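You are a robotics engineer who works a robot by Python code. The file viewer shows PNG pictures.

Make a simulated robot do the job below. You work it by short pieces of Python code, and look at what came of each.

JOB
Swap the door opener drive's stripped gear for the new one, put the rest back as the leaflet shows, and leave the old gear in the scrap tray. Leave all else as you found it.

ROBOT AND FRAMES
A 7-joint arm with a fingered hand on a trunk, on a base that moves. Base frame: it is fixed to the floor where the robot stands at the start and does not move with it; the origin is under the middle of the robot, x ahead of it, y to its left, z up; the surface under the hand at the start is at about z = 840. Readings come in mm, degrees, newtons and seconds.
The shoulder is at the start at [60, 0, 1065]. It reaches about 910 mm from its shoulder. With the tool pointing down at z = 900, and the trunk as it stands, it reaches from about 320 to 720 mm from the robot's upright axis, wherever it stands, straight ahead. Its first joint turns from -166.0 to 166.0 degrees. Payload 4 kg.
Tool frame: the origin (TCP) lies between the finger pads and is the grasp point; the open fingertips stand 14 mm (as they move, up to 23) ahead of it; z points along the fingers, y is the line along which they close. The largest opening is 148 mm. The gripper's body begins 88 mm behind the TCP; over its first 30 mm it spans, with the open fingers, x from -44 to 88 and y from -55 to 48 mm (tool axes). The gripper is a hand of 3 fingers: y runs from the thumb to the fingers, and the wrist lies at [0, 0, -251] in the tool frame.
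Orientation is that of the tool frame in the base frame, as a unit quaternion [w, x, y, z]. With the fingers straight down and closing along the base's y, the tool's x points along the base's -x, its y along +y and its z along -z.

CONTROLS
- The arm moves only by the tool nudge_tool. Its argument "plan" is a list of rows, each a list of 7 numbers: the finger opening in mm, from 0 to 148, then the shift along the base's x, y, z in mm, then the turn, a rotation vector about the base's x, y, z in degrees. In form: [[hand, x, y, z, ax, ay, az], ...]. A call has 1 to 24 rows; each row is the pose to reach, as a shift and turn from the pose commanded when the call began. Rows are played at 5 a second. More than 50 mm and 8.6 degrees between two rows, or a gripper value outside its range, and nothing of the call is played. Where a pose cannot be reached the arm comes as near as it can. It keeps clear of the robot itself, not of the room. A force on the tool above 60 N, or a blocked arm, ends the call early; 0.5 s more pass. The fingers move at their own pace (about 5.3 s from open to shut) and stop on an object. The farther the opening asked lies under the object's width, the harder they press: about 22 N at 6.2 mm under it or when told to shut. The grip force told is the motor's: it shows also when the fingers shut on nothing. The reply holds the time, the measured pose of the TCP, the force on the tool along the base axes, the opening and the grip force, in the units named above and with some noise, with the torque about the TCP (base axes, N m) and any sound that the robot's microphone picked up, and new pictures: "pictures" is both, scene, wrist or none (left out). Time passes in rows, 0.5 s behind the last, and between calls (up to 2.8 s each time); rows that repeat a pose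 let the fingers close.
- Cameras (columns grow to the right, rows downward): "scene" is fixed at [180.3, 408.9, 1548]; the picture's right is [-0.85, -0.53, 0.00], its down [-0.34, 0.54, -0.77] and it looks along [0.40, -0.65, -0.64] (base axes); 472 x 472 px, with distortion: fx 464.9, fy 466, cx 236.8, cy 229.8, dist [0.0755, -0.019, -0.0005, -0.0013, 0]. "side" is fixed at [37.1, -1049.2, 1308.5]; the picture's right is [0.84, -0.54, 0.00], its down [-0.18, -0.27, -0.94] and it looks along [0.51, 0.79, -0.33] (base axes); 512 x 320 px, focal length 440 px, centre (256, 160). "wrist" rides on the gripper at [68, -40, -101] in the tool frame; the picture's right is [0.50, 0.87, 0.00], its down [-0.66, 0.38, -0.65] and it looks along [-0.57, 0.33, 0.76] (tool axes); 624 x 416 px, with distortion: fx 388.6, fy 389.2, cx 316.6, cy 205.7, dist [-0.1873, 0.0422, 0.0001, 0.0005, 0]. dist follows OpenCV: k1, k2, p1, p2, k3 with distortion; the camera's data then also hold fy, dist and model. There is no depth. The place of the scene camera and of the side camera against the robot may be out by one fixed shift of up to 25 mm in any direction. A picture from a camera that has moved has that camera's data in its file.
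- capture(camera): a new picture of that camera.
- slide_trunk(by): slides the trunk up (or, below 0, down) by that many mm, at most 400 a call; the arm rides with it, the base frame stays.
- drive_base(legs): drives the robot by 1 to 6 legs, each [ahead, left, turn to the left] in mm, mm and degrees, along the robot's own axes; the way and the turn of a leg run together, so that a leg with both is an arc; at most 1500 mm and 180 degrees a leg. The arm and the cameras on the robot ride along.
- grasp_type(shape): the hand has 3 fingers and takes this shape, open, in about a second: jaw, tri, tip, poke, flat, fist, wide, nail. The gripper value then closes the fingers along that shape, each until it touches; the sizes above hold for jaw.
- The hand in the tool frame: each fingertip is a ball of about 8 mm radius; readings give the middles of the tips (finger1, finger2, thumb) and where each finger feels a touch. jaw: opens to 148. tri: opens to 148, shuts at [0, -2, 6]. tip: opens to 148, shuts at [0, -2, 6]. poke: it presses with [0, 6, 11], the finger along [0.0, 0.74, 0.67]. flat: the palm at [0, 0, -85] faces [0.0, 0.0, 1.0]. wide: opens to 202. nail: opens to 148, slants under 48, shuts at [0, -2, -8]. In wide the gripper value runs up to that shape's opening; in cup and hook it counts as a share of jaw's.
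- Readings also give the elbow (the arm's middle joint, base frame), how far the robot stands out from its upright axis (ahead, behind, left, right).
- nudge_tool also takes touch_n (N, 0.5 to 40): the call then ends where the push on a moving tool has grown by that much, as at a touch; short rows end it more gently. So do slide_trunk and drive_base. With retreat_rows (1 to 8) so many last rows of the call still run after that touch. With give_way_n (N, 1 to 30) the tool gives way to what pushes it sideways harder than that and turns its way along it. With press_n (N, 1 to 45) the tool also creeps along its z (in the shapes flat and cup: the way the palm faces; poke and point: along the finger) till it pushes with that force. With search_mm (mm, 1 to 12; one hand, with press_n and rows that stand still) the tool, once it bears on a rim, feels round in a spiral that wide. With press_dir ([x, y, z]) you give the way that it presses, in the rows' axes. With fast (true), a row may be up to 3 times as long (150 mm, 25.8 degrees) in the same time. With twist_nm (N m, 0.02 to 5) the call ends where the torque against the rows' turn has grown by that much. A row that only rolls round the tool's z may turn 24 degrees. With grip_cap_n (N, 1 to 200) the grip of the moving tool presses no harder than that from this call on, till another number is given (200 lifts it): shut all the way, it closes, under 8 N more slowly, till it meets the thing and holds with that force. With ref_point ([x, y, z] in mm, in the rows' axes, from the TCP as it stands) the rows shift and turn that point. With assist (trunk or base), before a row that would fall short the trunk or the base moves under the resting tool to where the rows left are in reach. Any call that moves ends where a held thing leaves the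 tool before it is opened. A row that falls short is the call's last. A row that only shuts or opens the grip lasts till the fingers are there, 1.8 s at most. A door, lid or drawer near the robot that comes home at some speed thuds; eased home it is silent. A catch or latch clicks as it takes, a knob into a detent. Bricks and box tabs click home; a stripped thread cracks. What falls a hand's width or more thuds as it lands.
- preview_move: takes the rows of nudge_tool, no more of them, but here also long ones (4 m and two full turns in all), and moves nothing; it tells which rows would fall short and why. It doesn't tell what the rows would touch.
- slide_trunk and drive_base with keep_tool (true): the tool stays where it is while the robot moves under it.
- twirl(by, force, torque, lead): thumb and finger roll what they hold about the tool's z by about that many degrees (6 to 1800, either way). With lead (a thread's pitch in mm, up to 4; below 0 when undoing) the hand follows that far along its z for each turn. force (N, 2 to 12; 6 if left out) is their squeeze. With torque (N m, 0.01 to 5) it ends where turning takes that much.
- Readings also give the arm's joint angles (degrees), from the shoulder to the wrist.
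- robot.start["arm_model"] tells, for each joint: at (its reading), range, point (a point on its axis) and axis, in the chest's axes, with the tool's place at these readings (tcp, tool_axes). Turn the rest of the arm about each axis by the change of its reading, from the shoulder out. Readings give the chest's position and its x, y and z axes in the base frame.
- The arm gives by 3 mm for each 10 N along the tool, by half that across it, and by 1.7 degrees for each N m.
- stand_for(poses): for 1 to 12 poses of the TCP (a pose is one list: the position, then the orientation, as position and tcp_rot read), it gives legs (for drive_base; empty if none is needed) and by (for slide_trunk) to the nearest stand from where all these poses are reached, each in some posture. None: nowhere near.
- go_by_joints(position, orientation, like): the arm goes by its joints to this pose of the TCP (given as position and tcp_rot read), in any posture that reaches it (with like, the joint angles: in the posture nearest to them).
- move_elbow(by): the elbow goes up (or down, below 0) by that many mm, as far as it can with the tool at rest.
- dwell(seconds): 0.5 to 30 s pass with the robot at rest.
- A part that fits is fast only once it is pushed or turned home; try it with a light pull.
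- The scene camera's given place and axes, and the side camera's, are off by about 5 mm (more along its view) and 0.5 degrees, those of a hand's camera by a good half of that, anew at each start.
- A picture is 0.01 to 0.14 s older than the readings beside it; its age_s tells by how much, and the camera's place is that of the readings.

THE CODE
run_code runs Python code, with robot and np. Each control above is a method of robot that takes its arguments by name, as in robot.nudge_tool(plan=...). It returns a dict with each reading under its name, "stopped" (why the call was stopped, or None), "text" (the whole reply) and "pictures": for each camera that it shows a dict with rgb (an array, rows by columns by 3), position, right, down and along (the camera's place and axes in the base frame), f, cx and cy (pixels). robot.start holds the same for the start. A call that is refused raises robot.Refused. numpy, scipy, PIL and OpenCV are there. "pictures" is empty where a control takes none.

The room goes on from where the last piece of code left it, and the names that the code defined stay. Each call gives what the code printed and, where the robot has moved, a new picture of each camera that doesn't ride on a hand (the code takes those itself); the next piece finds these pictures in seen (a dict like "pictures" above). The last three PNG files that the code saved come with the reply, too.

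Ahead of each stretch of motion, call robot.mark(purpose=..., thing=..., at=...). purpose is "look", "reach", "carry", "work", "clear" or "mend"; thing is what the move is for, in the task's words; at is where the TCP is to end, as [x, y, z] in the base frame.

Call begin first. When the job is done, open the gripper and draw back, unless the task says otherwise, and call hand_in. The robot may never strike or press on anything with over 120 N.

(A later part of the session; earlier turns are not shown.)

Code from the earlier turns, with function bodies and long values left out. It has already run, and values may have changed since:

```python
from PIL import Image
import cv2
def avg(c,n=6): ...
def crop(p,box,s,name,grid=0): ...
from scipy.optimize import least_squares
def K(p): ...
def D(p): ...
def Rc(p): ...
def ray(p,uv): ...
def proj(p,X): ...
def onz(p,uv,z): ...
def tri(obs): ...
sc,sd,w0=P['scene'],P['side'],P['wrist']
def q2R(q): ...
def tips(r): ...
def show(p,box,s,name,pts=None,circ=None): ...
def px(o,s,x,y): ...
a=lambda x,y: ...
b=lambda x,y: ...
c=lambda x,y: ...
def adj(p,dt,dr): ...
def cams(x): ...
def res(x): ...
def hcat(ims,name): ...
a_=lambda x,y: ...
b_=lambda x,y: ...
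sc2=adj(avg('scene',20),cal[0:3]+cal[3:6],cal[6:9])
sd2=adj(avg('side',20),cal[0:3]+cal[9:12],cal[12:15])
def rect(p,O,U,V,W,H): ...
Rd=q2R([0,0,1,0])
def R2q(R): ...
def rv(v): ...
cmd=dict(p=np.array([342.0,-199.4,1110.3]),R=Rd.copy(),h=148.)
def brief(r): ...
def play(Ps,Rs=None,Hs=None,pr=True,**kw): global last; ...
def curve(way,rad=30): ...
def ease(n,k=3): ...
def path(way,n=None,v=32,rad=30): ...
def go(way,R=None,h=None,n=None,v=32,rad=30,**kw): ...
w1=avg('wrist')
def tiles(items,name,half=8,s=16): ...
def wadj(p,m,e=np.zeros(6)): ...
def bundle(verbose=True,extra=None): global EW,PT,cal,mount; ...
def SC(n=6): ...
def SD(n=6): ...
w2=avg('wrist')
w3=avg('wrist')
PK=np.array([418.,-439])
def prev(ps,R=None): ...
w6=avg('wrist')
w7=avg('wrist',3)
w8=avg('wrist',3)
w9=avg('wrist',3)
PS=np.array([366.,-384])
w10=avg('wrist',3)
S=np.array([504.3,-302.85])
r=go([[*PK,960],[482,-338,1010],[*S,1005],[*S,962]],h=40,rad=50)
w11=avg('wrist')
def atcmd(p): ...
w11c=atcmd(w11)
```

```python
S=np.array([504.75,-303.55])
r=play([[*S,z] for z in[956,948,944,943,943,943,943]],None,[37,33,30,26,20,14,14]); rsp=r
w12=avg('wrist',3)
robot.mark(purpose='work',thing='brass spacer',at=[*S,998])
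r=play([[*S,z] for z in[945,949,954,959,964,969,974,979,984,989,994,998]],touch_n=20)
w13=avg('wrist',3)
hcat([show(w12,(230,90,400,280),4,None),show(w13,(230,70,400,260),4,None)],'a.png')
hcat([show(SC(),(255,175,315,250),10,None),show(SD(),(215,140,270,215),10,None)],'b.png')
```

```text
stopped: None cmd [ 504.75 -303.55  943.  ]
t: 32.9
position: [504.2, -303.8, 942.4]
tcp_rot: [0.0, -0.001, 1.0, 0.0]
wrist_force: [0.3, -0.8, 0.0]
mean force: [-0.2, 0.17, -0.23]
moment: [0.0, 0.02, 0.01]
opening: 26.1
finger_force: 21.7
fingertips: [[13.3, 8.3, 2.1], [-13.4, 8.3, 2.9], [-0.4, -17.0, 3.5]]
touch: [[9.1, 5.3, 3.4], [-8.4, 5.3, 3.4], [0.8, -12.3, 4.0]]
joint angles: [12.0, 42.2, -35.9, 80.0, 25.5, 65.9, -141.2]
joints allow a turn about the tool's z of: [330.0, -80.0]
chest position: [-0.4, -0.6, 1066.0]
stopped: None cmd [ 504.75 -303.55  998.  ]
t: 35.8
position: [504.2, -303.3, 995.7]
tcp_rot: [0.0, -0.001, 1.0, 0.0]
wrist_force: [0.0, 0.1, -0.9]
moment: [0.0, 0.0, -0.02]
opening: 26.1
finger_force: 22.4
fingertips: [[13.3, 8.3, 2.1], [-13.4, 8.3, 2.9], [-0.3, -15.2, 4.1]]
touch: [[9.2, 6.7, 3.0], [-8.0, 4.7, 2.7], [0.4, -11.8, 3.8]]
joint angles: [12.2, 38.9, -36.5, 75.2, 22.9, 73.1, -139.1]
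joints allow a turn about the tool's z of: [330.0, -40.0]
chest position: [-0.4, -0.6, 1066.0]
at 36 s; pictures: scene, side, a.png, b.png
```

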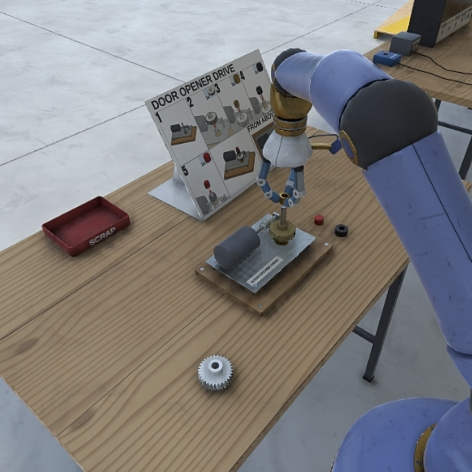

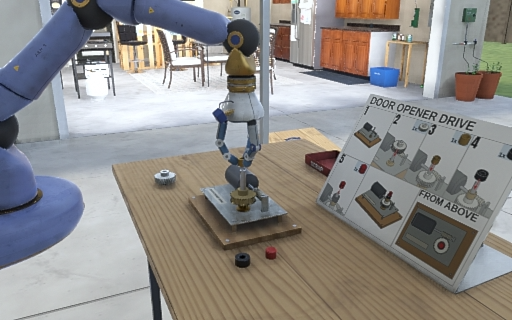

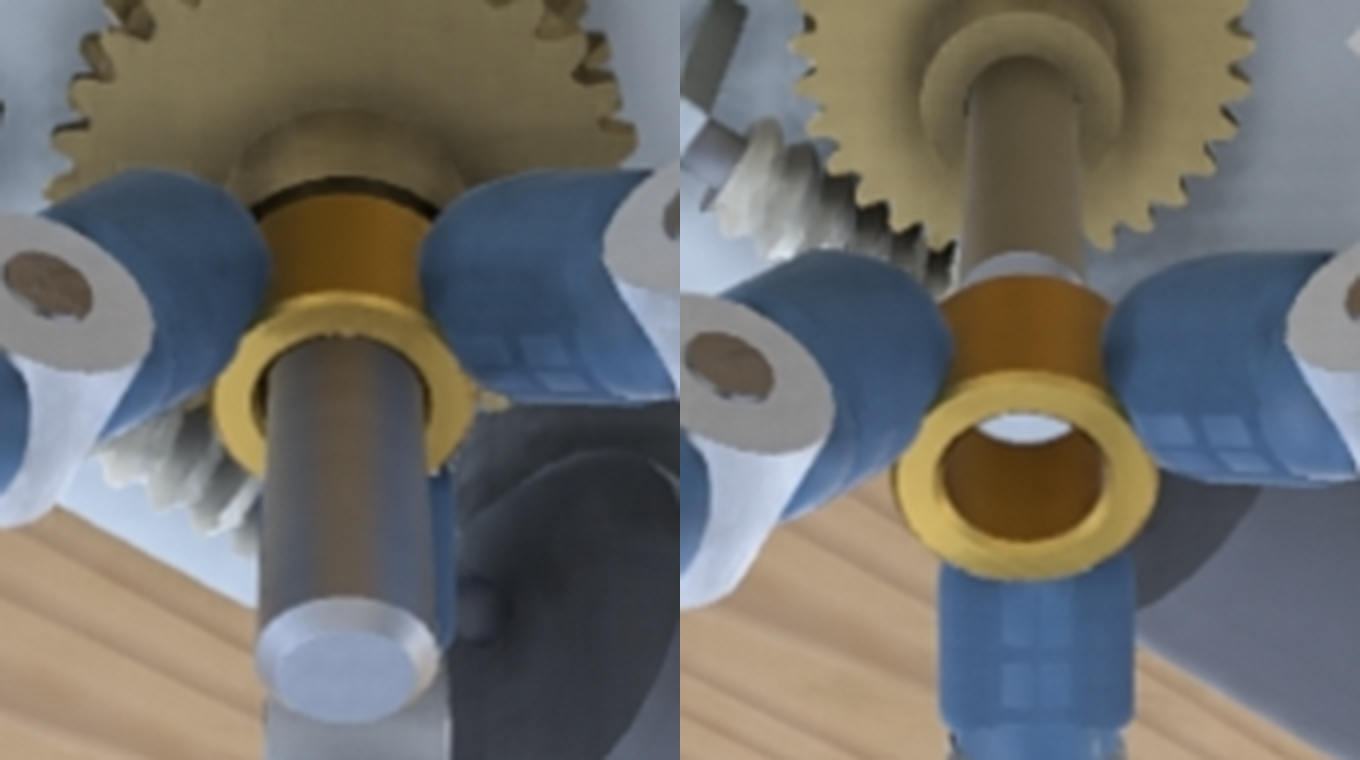

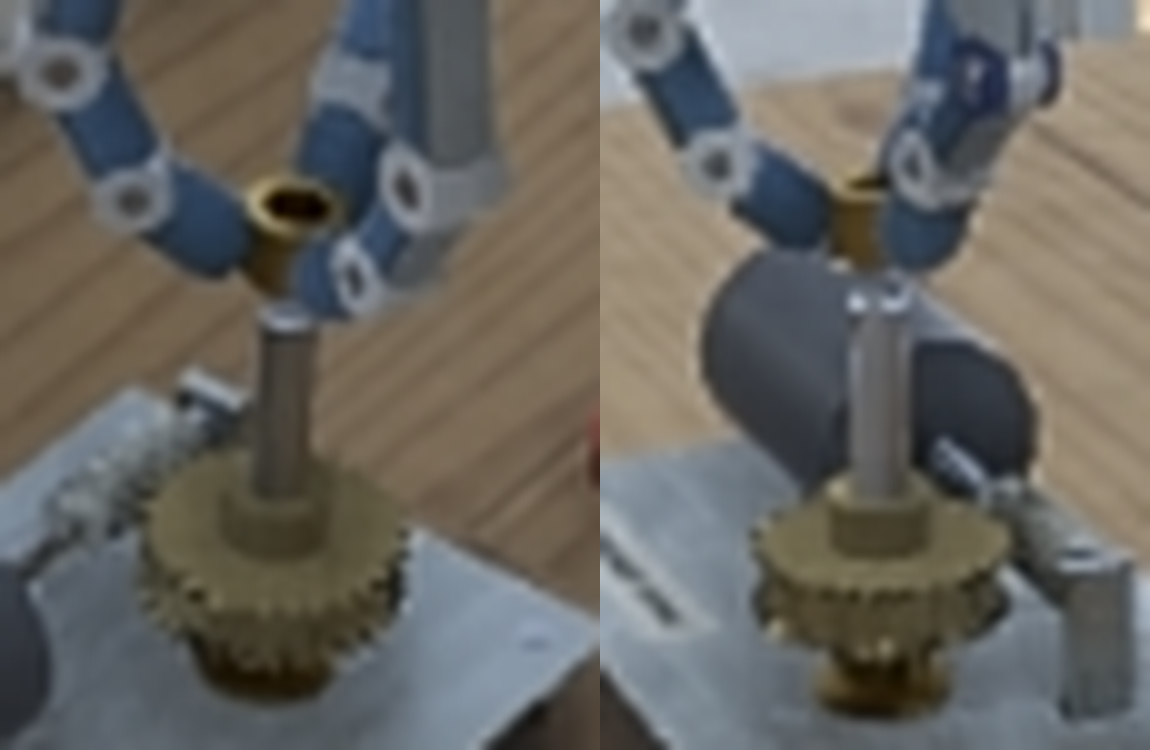

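```python
robot.mark(purpose='carry',thing='brass spacer',at=[*PS,855])
r=go([[392,-369,1002],[*PS,900],[*PS,863]],rad=70,pr=False); print(r['position'])
r=play([[*PS,z] for z in np.arange(861,850,-1.5)],touch_n=2.5); cmd['p'][:2]=PS
w14=avg('wrist',3); show(wadj(w14,mount),(0,0,624,416),2,'a.png',[PT['new']])
```

```text
[366.4, -382.8, 862.3]
stopped: stopped in row 8: the force on the tool changed by as much as was asked; the commanded pose now lies on the row's line, as far along as the tool got cmd [ 366.6 -383.1  853. ]
t: 40.8
position: [366.6, -383.1, 853.0]
tcp_rot: [0.0, -0.001, 1.0, 0.0]
wrist_force: [0.1, 0.4, 0.3]
moment: [0.01, -0.01, -0.03]
opening: 26.6
finger_force: 21.9
fingertips: [[14.4, 8.3, 3.6], [-12.2, 8.3, 1.8], [-0.3, -16.0, 3.2]]
touch: [[8.9, 5.9, 2.8], [-8.0, 5.3, 2.9], [0.4, -11.8, 3.1]]
joint angles: [31.7, 41.1, -27.3, 96.8, 23.9, 47.9, -159.6]
joints allow a turn about the tool's z of: [360.0, -70.0]
chest position: [-0.0, 0.6, 1064.0]
stopped in row 8: the force on the tool changed by as much as was asked; the commanded pose now lies on the row's line, as far along as the tool got
at 41 s; pictures: scene, side, a.png
```

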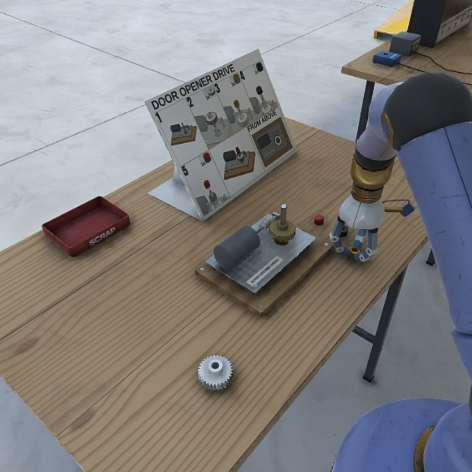

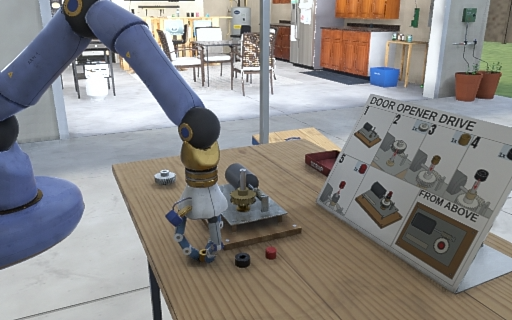

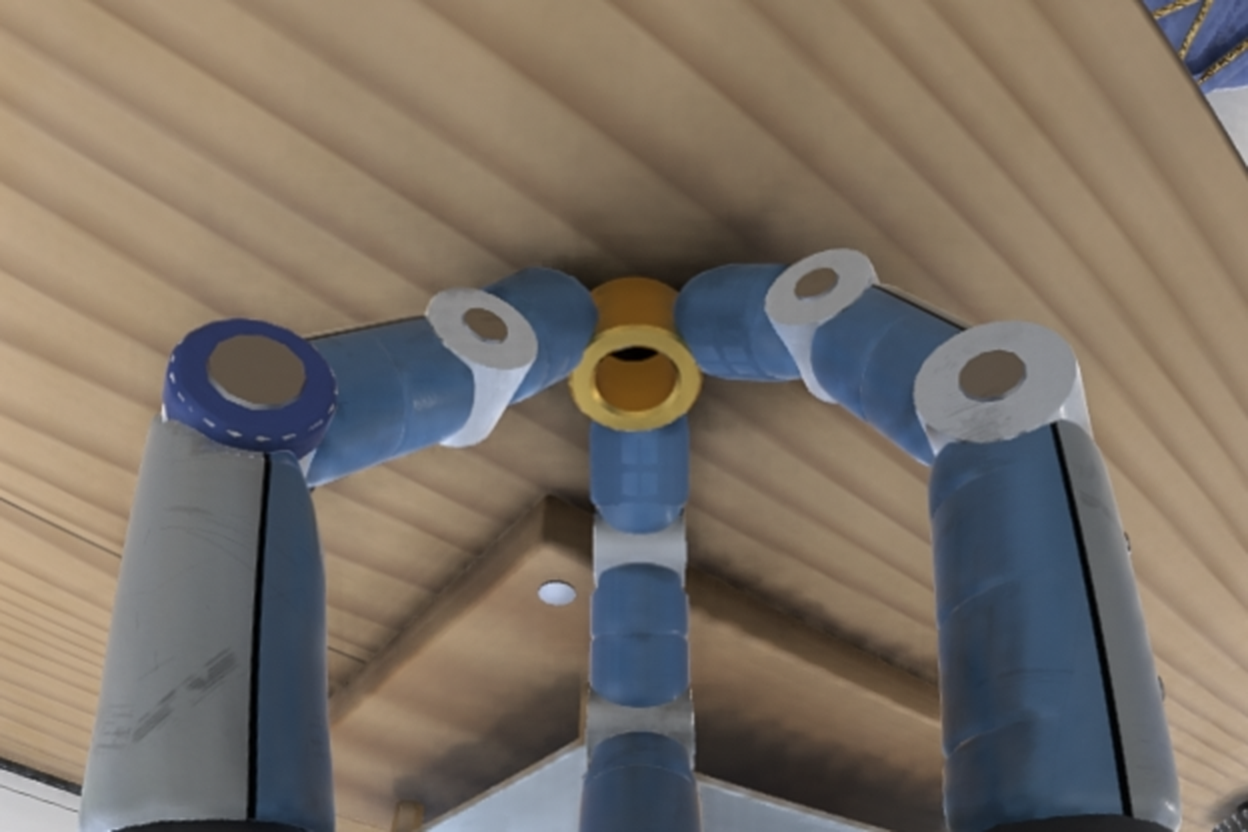

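```python
cmd['p'][2]=853.4; ZS=853.4
crop(w14,(574,376,624,416),16,'b.png')
robot.mark(purpose='clear',thing='brass spacer',at=[*PS,872])
r=play([[*PS,z] for z in(853.4,854.2,855,859,870)],None,[24,32,38,38,38],pr=False); print(r['position'],r['wrist_force'])
w15=avg('wrist',12); show(wadj(w15,mount),(0,0,624,416),2,'a.png',[PT['new']],[(*PS,856.3,11)])
im=np.array(crop(w15,(564,366,624,416),16,None)); Image.fromarray((255*(im/255)**0.6).astype(np.uint8)).save('c.png')
```

```text
[364.9, -384.4, 869.2] [-0.5, -0.5, -0.7]
at 43 s; pictures: scene, side, b.png, a.png, c.png
```

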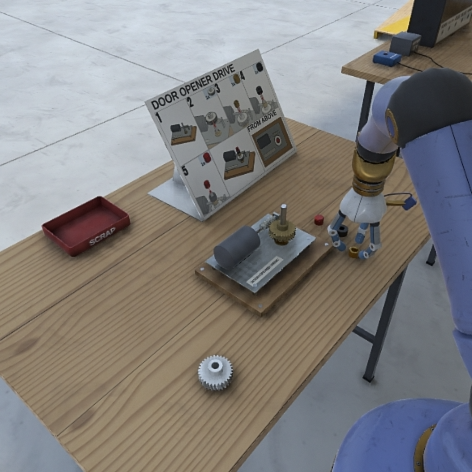

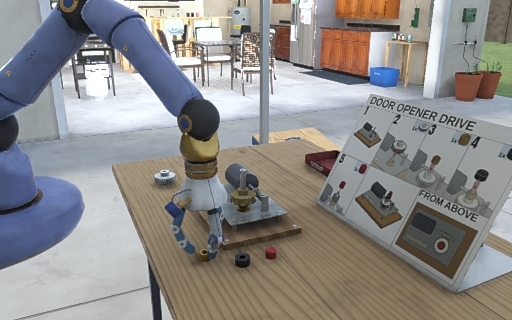

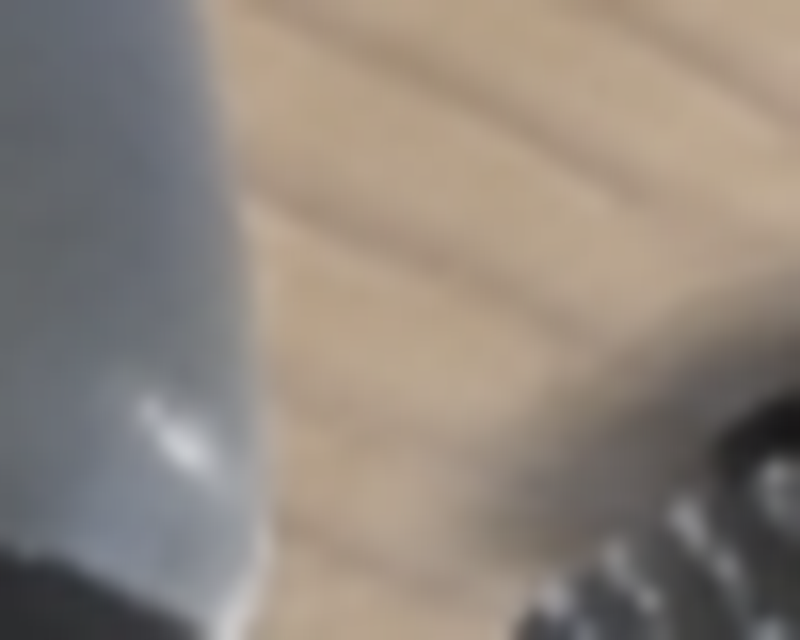

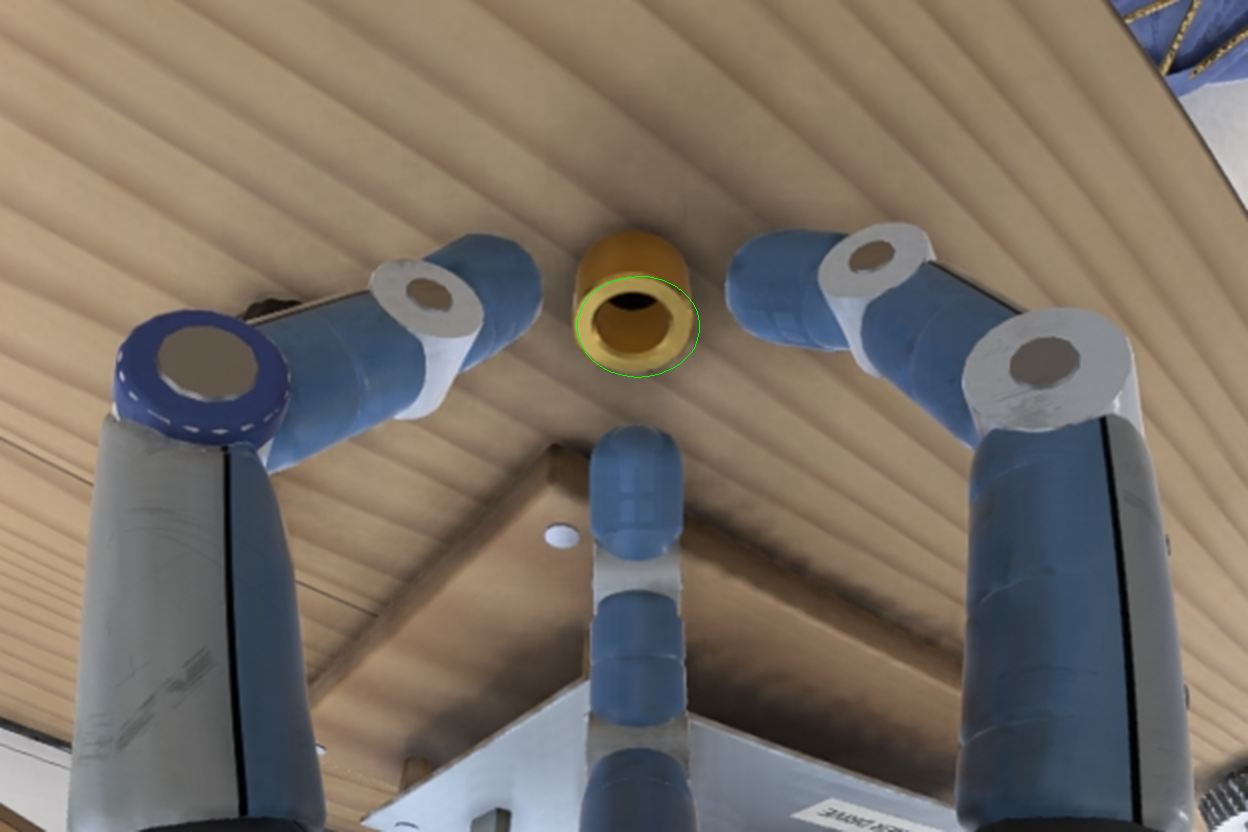

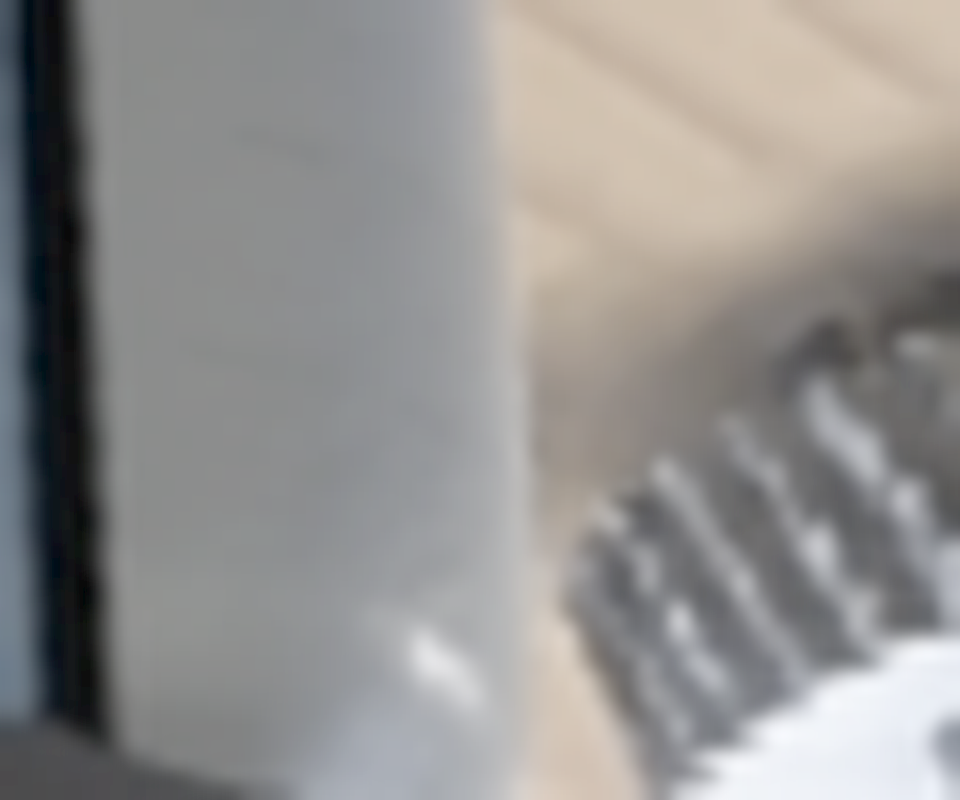

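```python
w15=avg('wrist',30)
def view(p,X,half,n,gam=0.6,gain=1):
    X=np.array(X,float); d=X-p['position']; d/=np.linalg.norm(d); u=np.cross(d,[0,0,1]); u/=np.linalg.norm(u); v=np.cross(d,u)
    im=rect(p,X-half*u-half*v,2*half*u,2*half*v,n,n); print('view azimuth',np.degrees(np.arctan2(d[1],d[0])),'elev',np.degrees(np.arcsin(d[2])))
    return Image.fromarray(np.clip(255*(gain*im/255)**gam,0,255).astype(np.uint8))
G=PT['new'][:2]
hcat([view(wadj(w14,mount),[*G,850],35,490,gain=1.5),view(wadj(w15,mount),[*G,850],35,490,gain=1.5),view(sd2,[*G,850],35,490,gain=1.5)],'a.png')
hcat([view(sd2,[*S,895],35,700,gain=1.3),view(sc2,[*S,895],35,700,gain=1.3)],'b.png')
```

```text
view azimuth 70.87549356693319 elev -12.264768907758281
view azimuth 70.9581741882965 elev -14.110648225066562
view azimuth 69.31463568392331 elev -21.201213625851906
view azimuth 58.626865852946324 elev -24.610554077744634
view azimuth -65.12424727136005 elev -40.1158897993326
at 43 s; pictures: a.png, b.png
```

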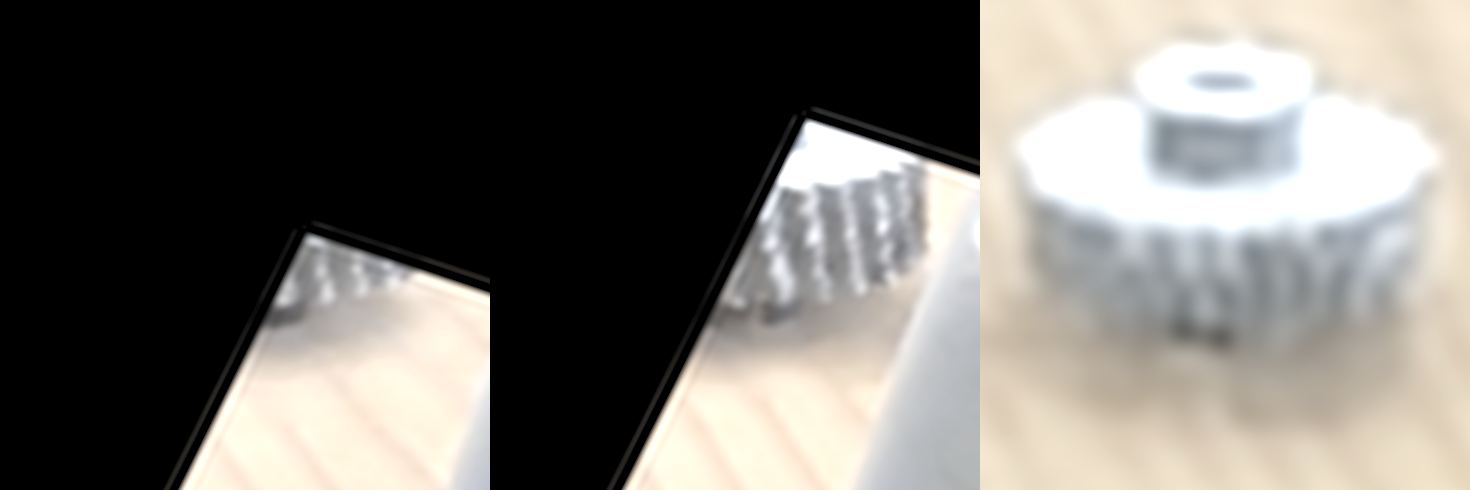

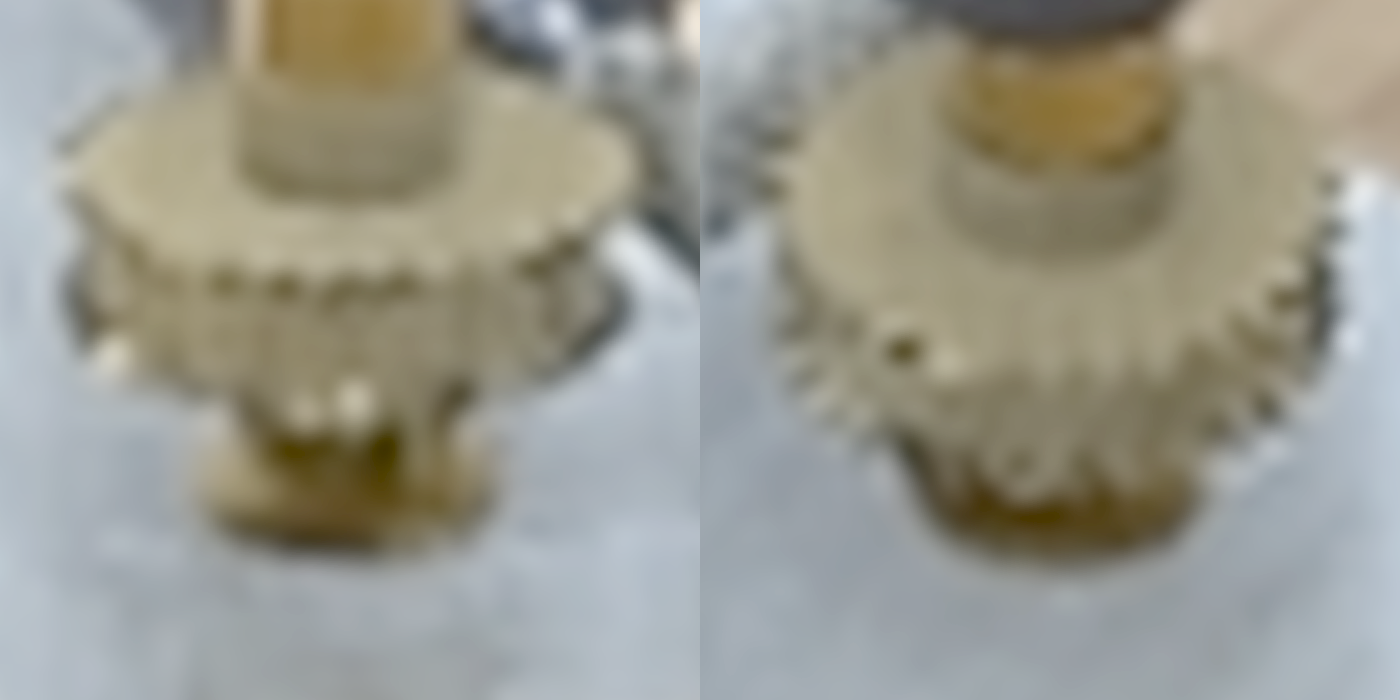

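```python
robot.mark(purpose='reach',thing='stripped gear',at=[*S,931])
r=go([[*PS,965],[472,-322,1012],[*S,1005],[*S,940]],h=36,rad=50)
w16=avg('wrist')
def shaftc(xy): return [(*xy,974.3,4.7),(*xy,972.8,6.2),(*xy,928,12),(*xy,916,12),(*xy,916,28.5)]
show(atcmd(w16),(200,60,430,290),4,'a.png',None,shaftc(S))
```

```text
stopped: None cmd [ 504.75 -303.55  940.  ]
t: 45.9
position: [503.1, -304.8, 939.6]
tcp_rot: [0.0, -0.001, 1.0, 0.0]
wrist_force: [0.2, -0.2, 0.1]
moment: [0.01, 0.01, 0.03]
opening: 35.3
finger_force: 0.1
fingertips: [[21.8, 12.8, 5.3], [-22.9, 13.4, 6.5], [0.5, -25.8, 6.4]]
joint angles: [16.6, 40.5, -28.4, 80.1, 20.0, 64.4, -137.8]
joints allow a turn about the tool's z of: [330.0, -80.0]
chest position: [-0.1, -0.3, 1063.6]
at 46 s; pictures: scene, side, a.png
```

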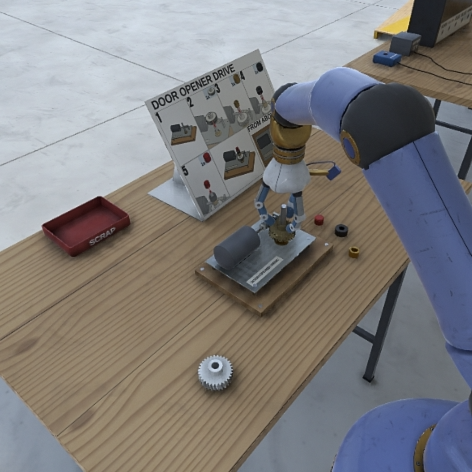

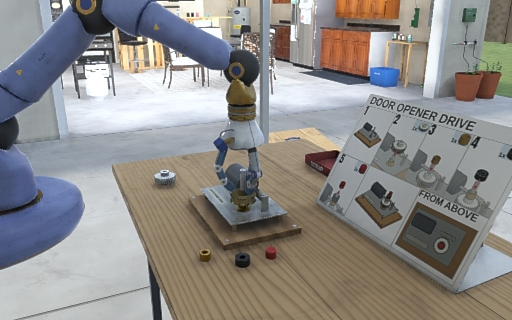

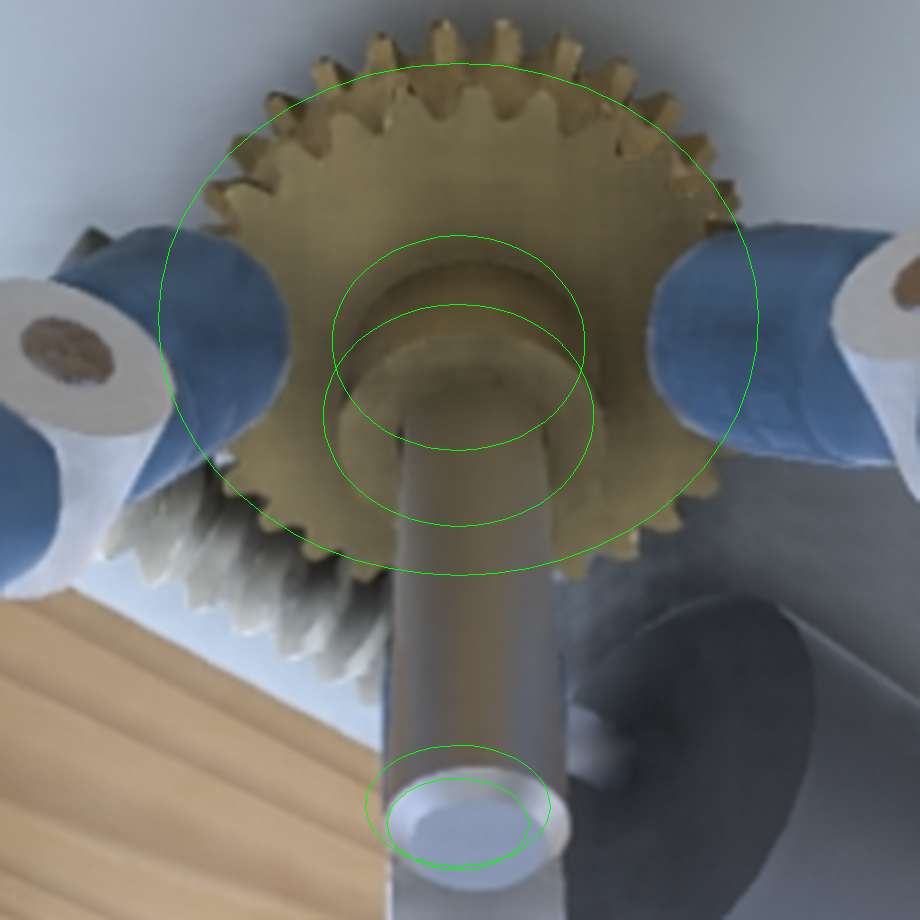

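```python
REF=wadj(w1,mount,EW['w1'])
Mt=np.mean([Rc(p)@Rd for p in(w0,w1,w2,w3,w6,w7,w8,w11,w12,w13,w16)],0); u_,s_,vt_=np.linalg.svd(Mt); Mt=u_@vt_
CO=np.array([68.4,-39.5,-101])
def camat(p,pos,R=Rd):
    q=dict(p)
    for k,v in zip(['right','down','along'],Mt): q[k]=R@v
    q['position']=np.array(pos,float)+R@CO; return wadj(q,mount)
FE={'l1':(PT['l1'],5),'l2':(PT['l2'],5),'d':(PT['d'],4),'Dd':(PT['Dd'],7),'B':(PT['B'],7),'b':(PT['b'],4)}
FE['txt']=(onz(REF,c(842,160),880),8); FE['txt2']=(onz(REF,c(868,184),880),8)
FE['ps']=(onz(REF,c(383,201),881),6)
def patch(p,X,h,res=0.1):
    n=int(round(2*h/res))+1
    return rect(p,X+[-h,-h,0],np.array([2*h,0,0.]),np.array([0,2*h,0.]),n,n).astype(np.float32)
def locate(p,pos,R=Rd,pr=True,extra=[]):
    pos=np.array(pos,float)
    for it in range(2):
        q=camat(p,pos,R); ob=list(extra); info=[]
        for n,f in FE.items():
            X,h=f[:2]; ref=f[2] if len(f)>2 else REF
            uv=proj(q,X)[0]
            if not(8<uv[0]<616 and 8<uv[1]<408): continue
            m=cv2.matchTemplate(patch(q,X,h+5),patch(ref,X,h),cv2.TM_CCOEFF_NORMED); _,mx,_,l=cv2.minMaxLoc(m)
            if mx>0.82 and 0<min(l) and max(l)<100: ob.append((X,proj(q,X+[l[0]*.1-5,l[1]*.1-5,0])[0])); info.append(n)
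        p0=pos.copy()
        f=lambda t:np.r_[np.concatenate([proj(camat(p,t,R),X)[0]-uv for X,uv in ob])/0.25,(t-p0)/3]
        s=least_squares(f,pos,loss='soft_l1'); pos=s.x
    if pr: print(pos,'+-',np.sqrt(np.diag(np.linalg.inv(s.jac.T@s.jac))),info,'rms px %.2f'%(0.25*np.std(s.fun[:-3])))
    return pos
for nm,p,z in[('w1',w1,1002),('w2',w2,977),('w3',w3,1001),('w6',w6,975),('w7',w7,959),('w8',w8,998),('w11',w11,962),('w12',w12,943),('w13',w13,997),('w16',w16,940)]:
    print(nm,end=' ')
    try: locate(p,[*S,z])
    except Exception as e: print(e)
hcat([crop(w12,(0,0,624,416),1.2,None),crop(w16,(0,0,624,416),1.2,None)],'a.png')
```

```text
w1 [ 505.2  -303.39 1002.18] +- [0.07 0.07 0.16] ['l1', 'l2', 'd', 'Dd', 'B', 'b', 'txt', 'txt2', 'ps'] rms px 0.07
w2 [ 504.83 -303.92  977.3 ] +- [0.09 0.1  0.18] ['l1', 'l2', 'd', 'Dd', 'B', 'b', 'txt', 'txt2'] rms px 0.23
w3 [ 504.98 -303.01 1000.92] +- [0.07 0.08 0.15] ['l1', 'l2', 'd', 'Dd', 'B', 'b', 'txt', 'txt2', 'ps'] rms px 0.12
w6 [ 505.08 -303.98  975.28] +- [0.15 0.1  0.24] ['l1', 'l2', 'd', 'Dd', 'B', 'txt'] rms px 0.36
w7 [ 505.24 -303.9   960.03] +- [0.08 0.11 0.17] ['l1', 'l2', 'd', 'Dd', 'B', 'b', 'txt'] rms px 0.17
w8 [ 505.12 -303.82  997.66] +- [0.08 0.09 0.18] ['l1', 'l2', 'd', 'Dd', 'B', 'b', 'txt', 'txt2'] rms px 0.13
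w11 [ 504.65 -302.46  961.29] +- [0.11 0.13 0.22] ['l1', 'd', 'Dd', 'B'] rms px 0.18
w12 [ 504.82 -303.89  942.88] +- [0.08 0.08 0.13] ['l1', 'l2', 'd', 'Dd', 'B', 'b', 'txt'] rms px 2.01
w13 [ 504.77 -303.61  997.05] +- [0.08 0.09 0.18] ['l1', 'l2', 'd', 'Dd', 'B', 'b', 'txt', 'txt2'] rms px 0.12
w16 [ 503.75 -305.99  940.62] +- [0.16 0.88 0.8 ] ['d', 'Dd', 'B', 'b'] rms px 2.30
at 46 s; pictures: a.png
```

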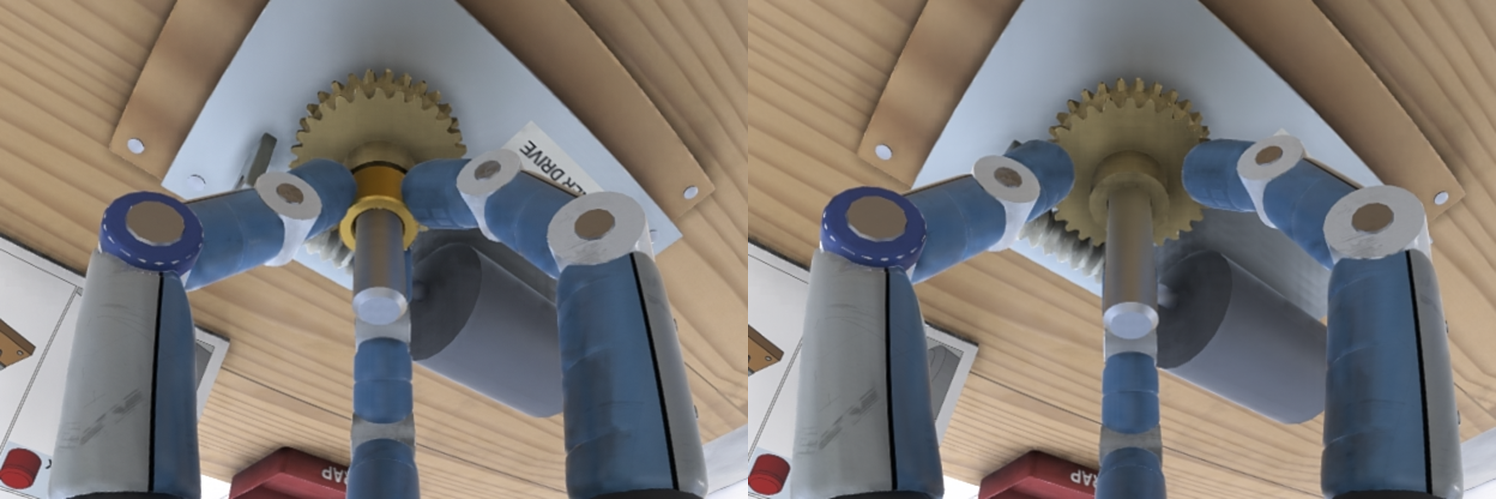

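```python
FEall=dict(FE)
obs=[(camat(w6,[505.08,-303.98,975.28]),px((230,70),4,347,460)),(camat(w7,[505.24,-303.9,960.03]),px((230,70),4,350,581)),(camat(w11,[504.65,-302.46,961.29]),px((230,60),4,331,606)),(camat(w12,[504.82,-303.89,942.88]),px((230,90),4,348,676))]
ST,e=tri(obs); print(ST,e)
FE={k:FEall[k] for k in('Dd','B')}
v16=locate(w16,[*S,940],extra=[(ST,px((200,60),4,478,844))]); FE=dict(FEall)
SV=np.array([504.9,-303.8])
show(camat(w16,v16),(200,60,430,290),4,'a.png',None,shaftc(ST[:2]))
```

```text
[ 504.9 -303.1  974.1] [array([ 0.4, -0.3]), array([-0.1, -0. ]), array([-0.4,  0.5]), array([-0.1, -0.2])]
[ 503.8  -305.26  939.87] +- [0.15 0.1  0.16] ['Dd', 'B'] rms px 0.11
at 46 s; pictures: a.png
```

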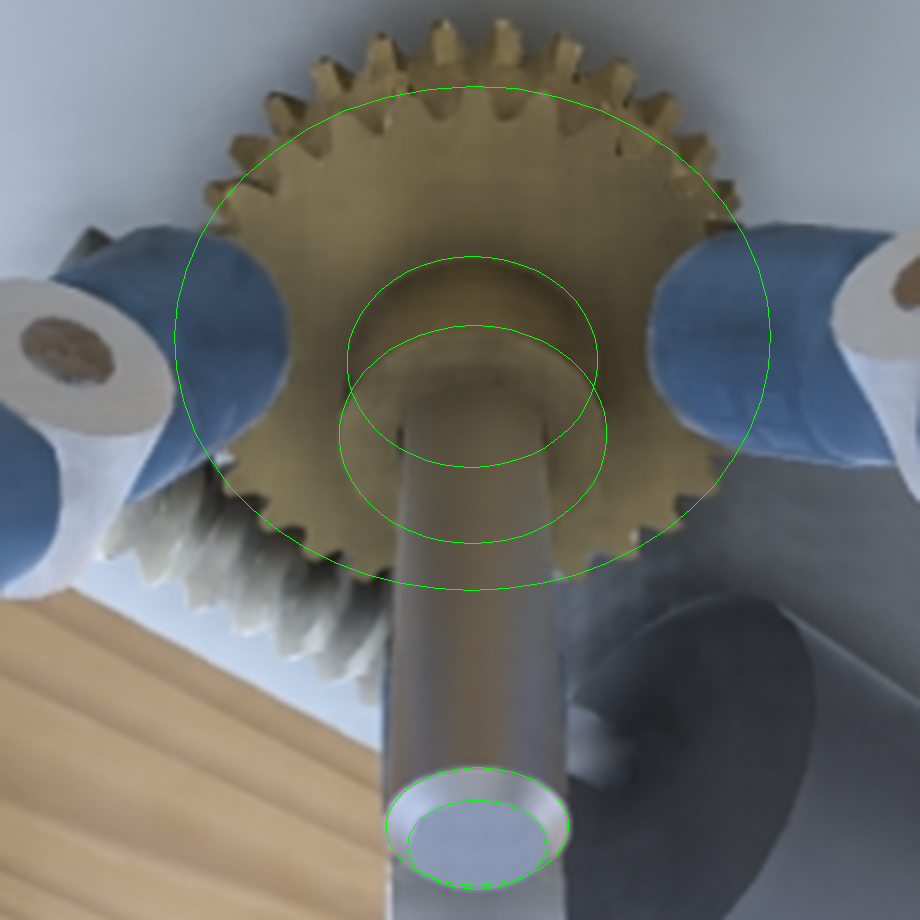

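```python
cmd['p']=v16.copy(); S=np.array([504.9,-303.7])
r=play([[*S,z] for z in[936,932,930.5,930.2,929.8,929.5,929.5]],None,[36,33,30,26,21,15,15]); rog=r
w17=avg('wrist',3)
show(camat(w17,cmd['p']),(200,70,430,320),4,'a.png',None,shaftc(ST[:2]))
```

```text
stopped: None cmd [ 504.9 -303.7  929.5]
t: 47.8
position: [505.1, -302.2, 929.7]
tcp_rot: [-0.001, -0.001, 1.0, -0.001]
wrist_force: [-1.2, -0.6, 0.2]
moment: [-0.01, 0.01, -0.02]
opening: 27.2
finger_force: 22.4
fingertips: [[14.0, 8.2, 3.1], [-12.9, 6.8, 2.8], [0.1, -17.1, 3.9]]
touch: [[9.9, 5.7, 4.1], [-9.1, 4.9, 3.2], [0.1, -13.3, 3.3]]
joint angles: [16.4, 41.2, -28.0, 80.7, 20.2, 63.1, -137.6]
joints allow a turn about the tool's z of: [330.0, -80.0]
chest position: [-0.3, -0.4, 1063.6]
at 48 s; pictures: scene, side, a.png
```

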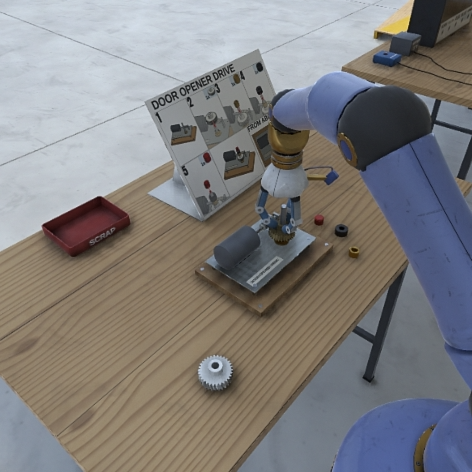

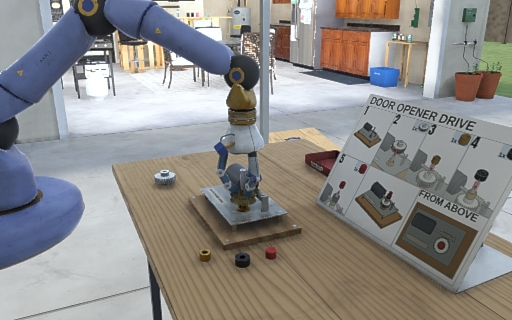

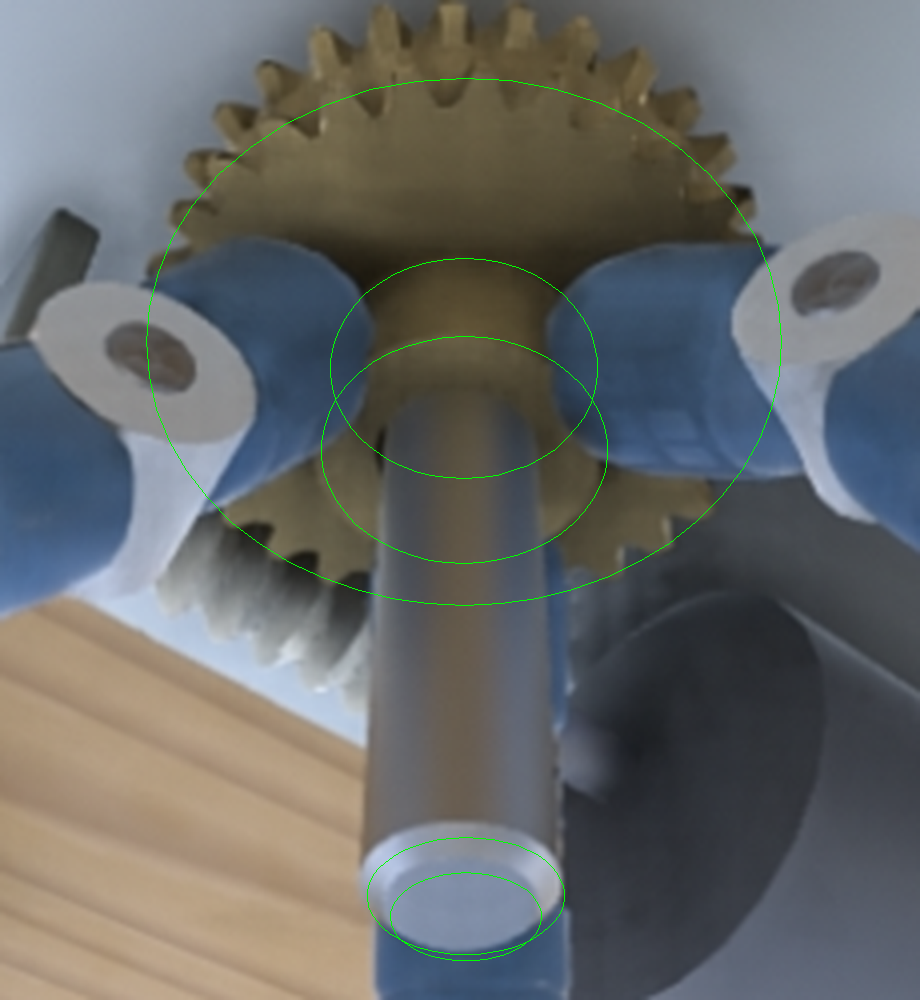

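```python
robot.mark(purpose='work',thing='stripped gear',at=[*S,1024])
S1=S+[-0.2,-0.1]
r=play([[*S1,z] for z in[931,934]+list(range(939,1025,5))],touch_n=15)
w18=avg('wrist',6); s18=SD(20); c18=SC(20)
show(w18,(160,0,470,300),3.3,'a.png')
hcat([show(c18,(255,175,315,255),12,None),show(s18,(215,135,270,215),12,None)],'b.png')
```

```text
stopped: None cmd [ 504.7 -303.8 1024. ]
t: 52.3
position: [504.5, -301.8, 1024.3]
tcp_rot: [0.0, -0.001, 1.0, 0.0]
wrist_force: [-0.2, 0.0, -0.9]
moment: [0.02, -0.02, 0.0]
opening: 27.8
finger_force: 22.0
fingertips: [[14.8, 8.2, 3.4], [-12.9, 6.8, 2.8], [0.1, -17.1, 3.9]]
touch: [[9.9, 6.2, 3.7], [-9.2, 4.7, 2.8], [0.1, -13.2, 4.0]]
joint angles: [17.0, 35.9, -28.5, 71.7, 16.7, 76.3, -134.8]
joints allow a turn about the tool's z of: [330.0, -40.0]
chest position: [-0.1, -0.3, 1063.6]
at 52 s; pictures: scene, side, a.png, b.png
```

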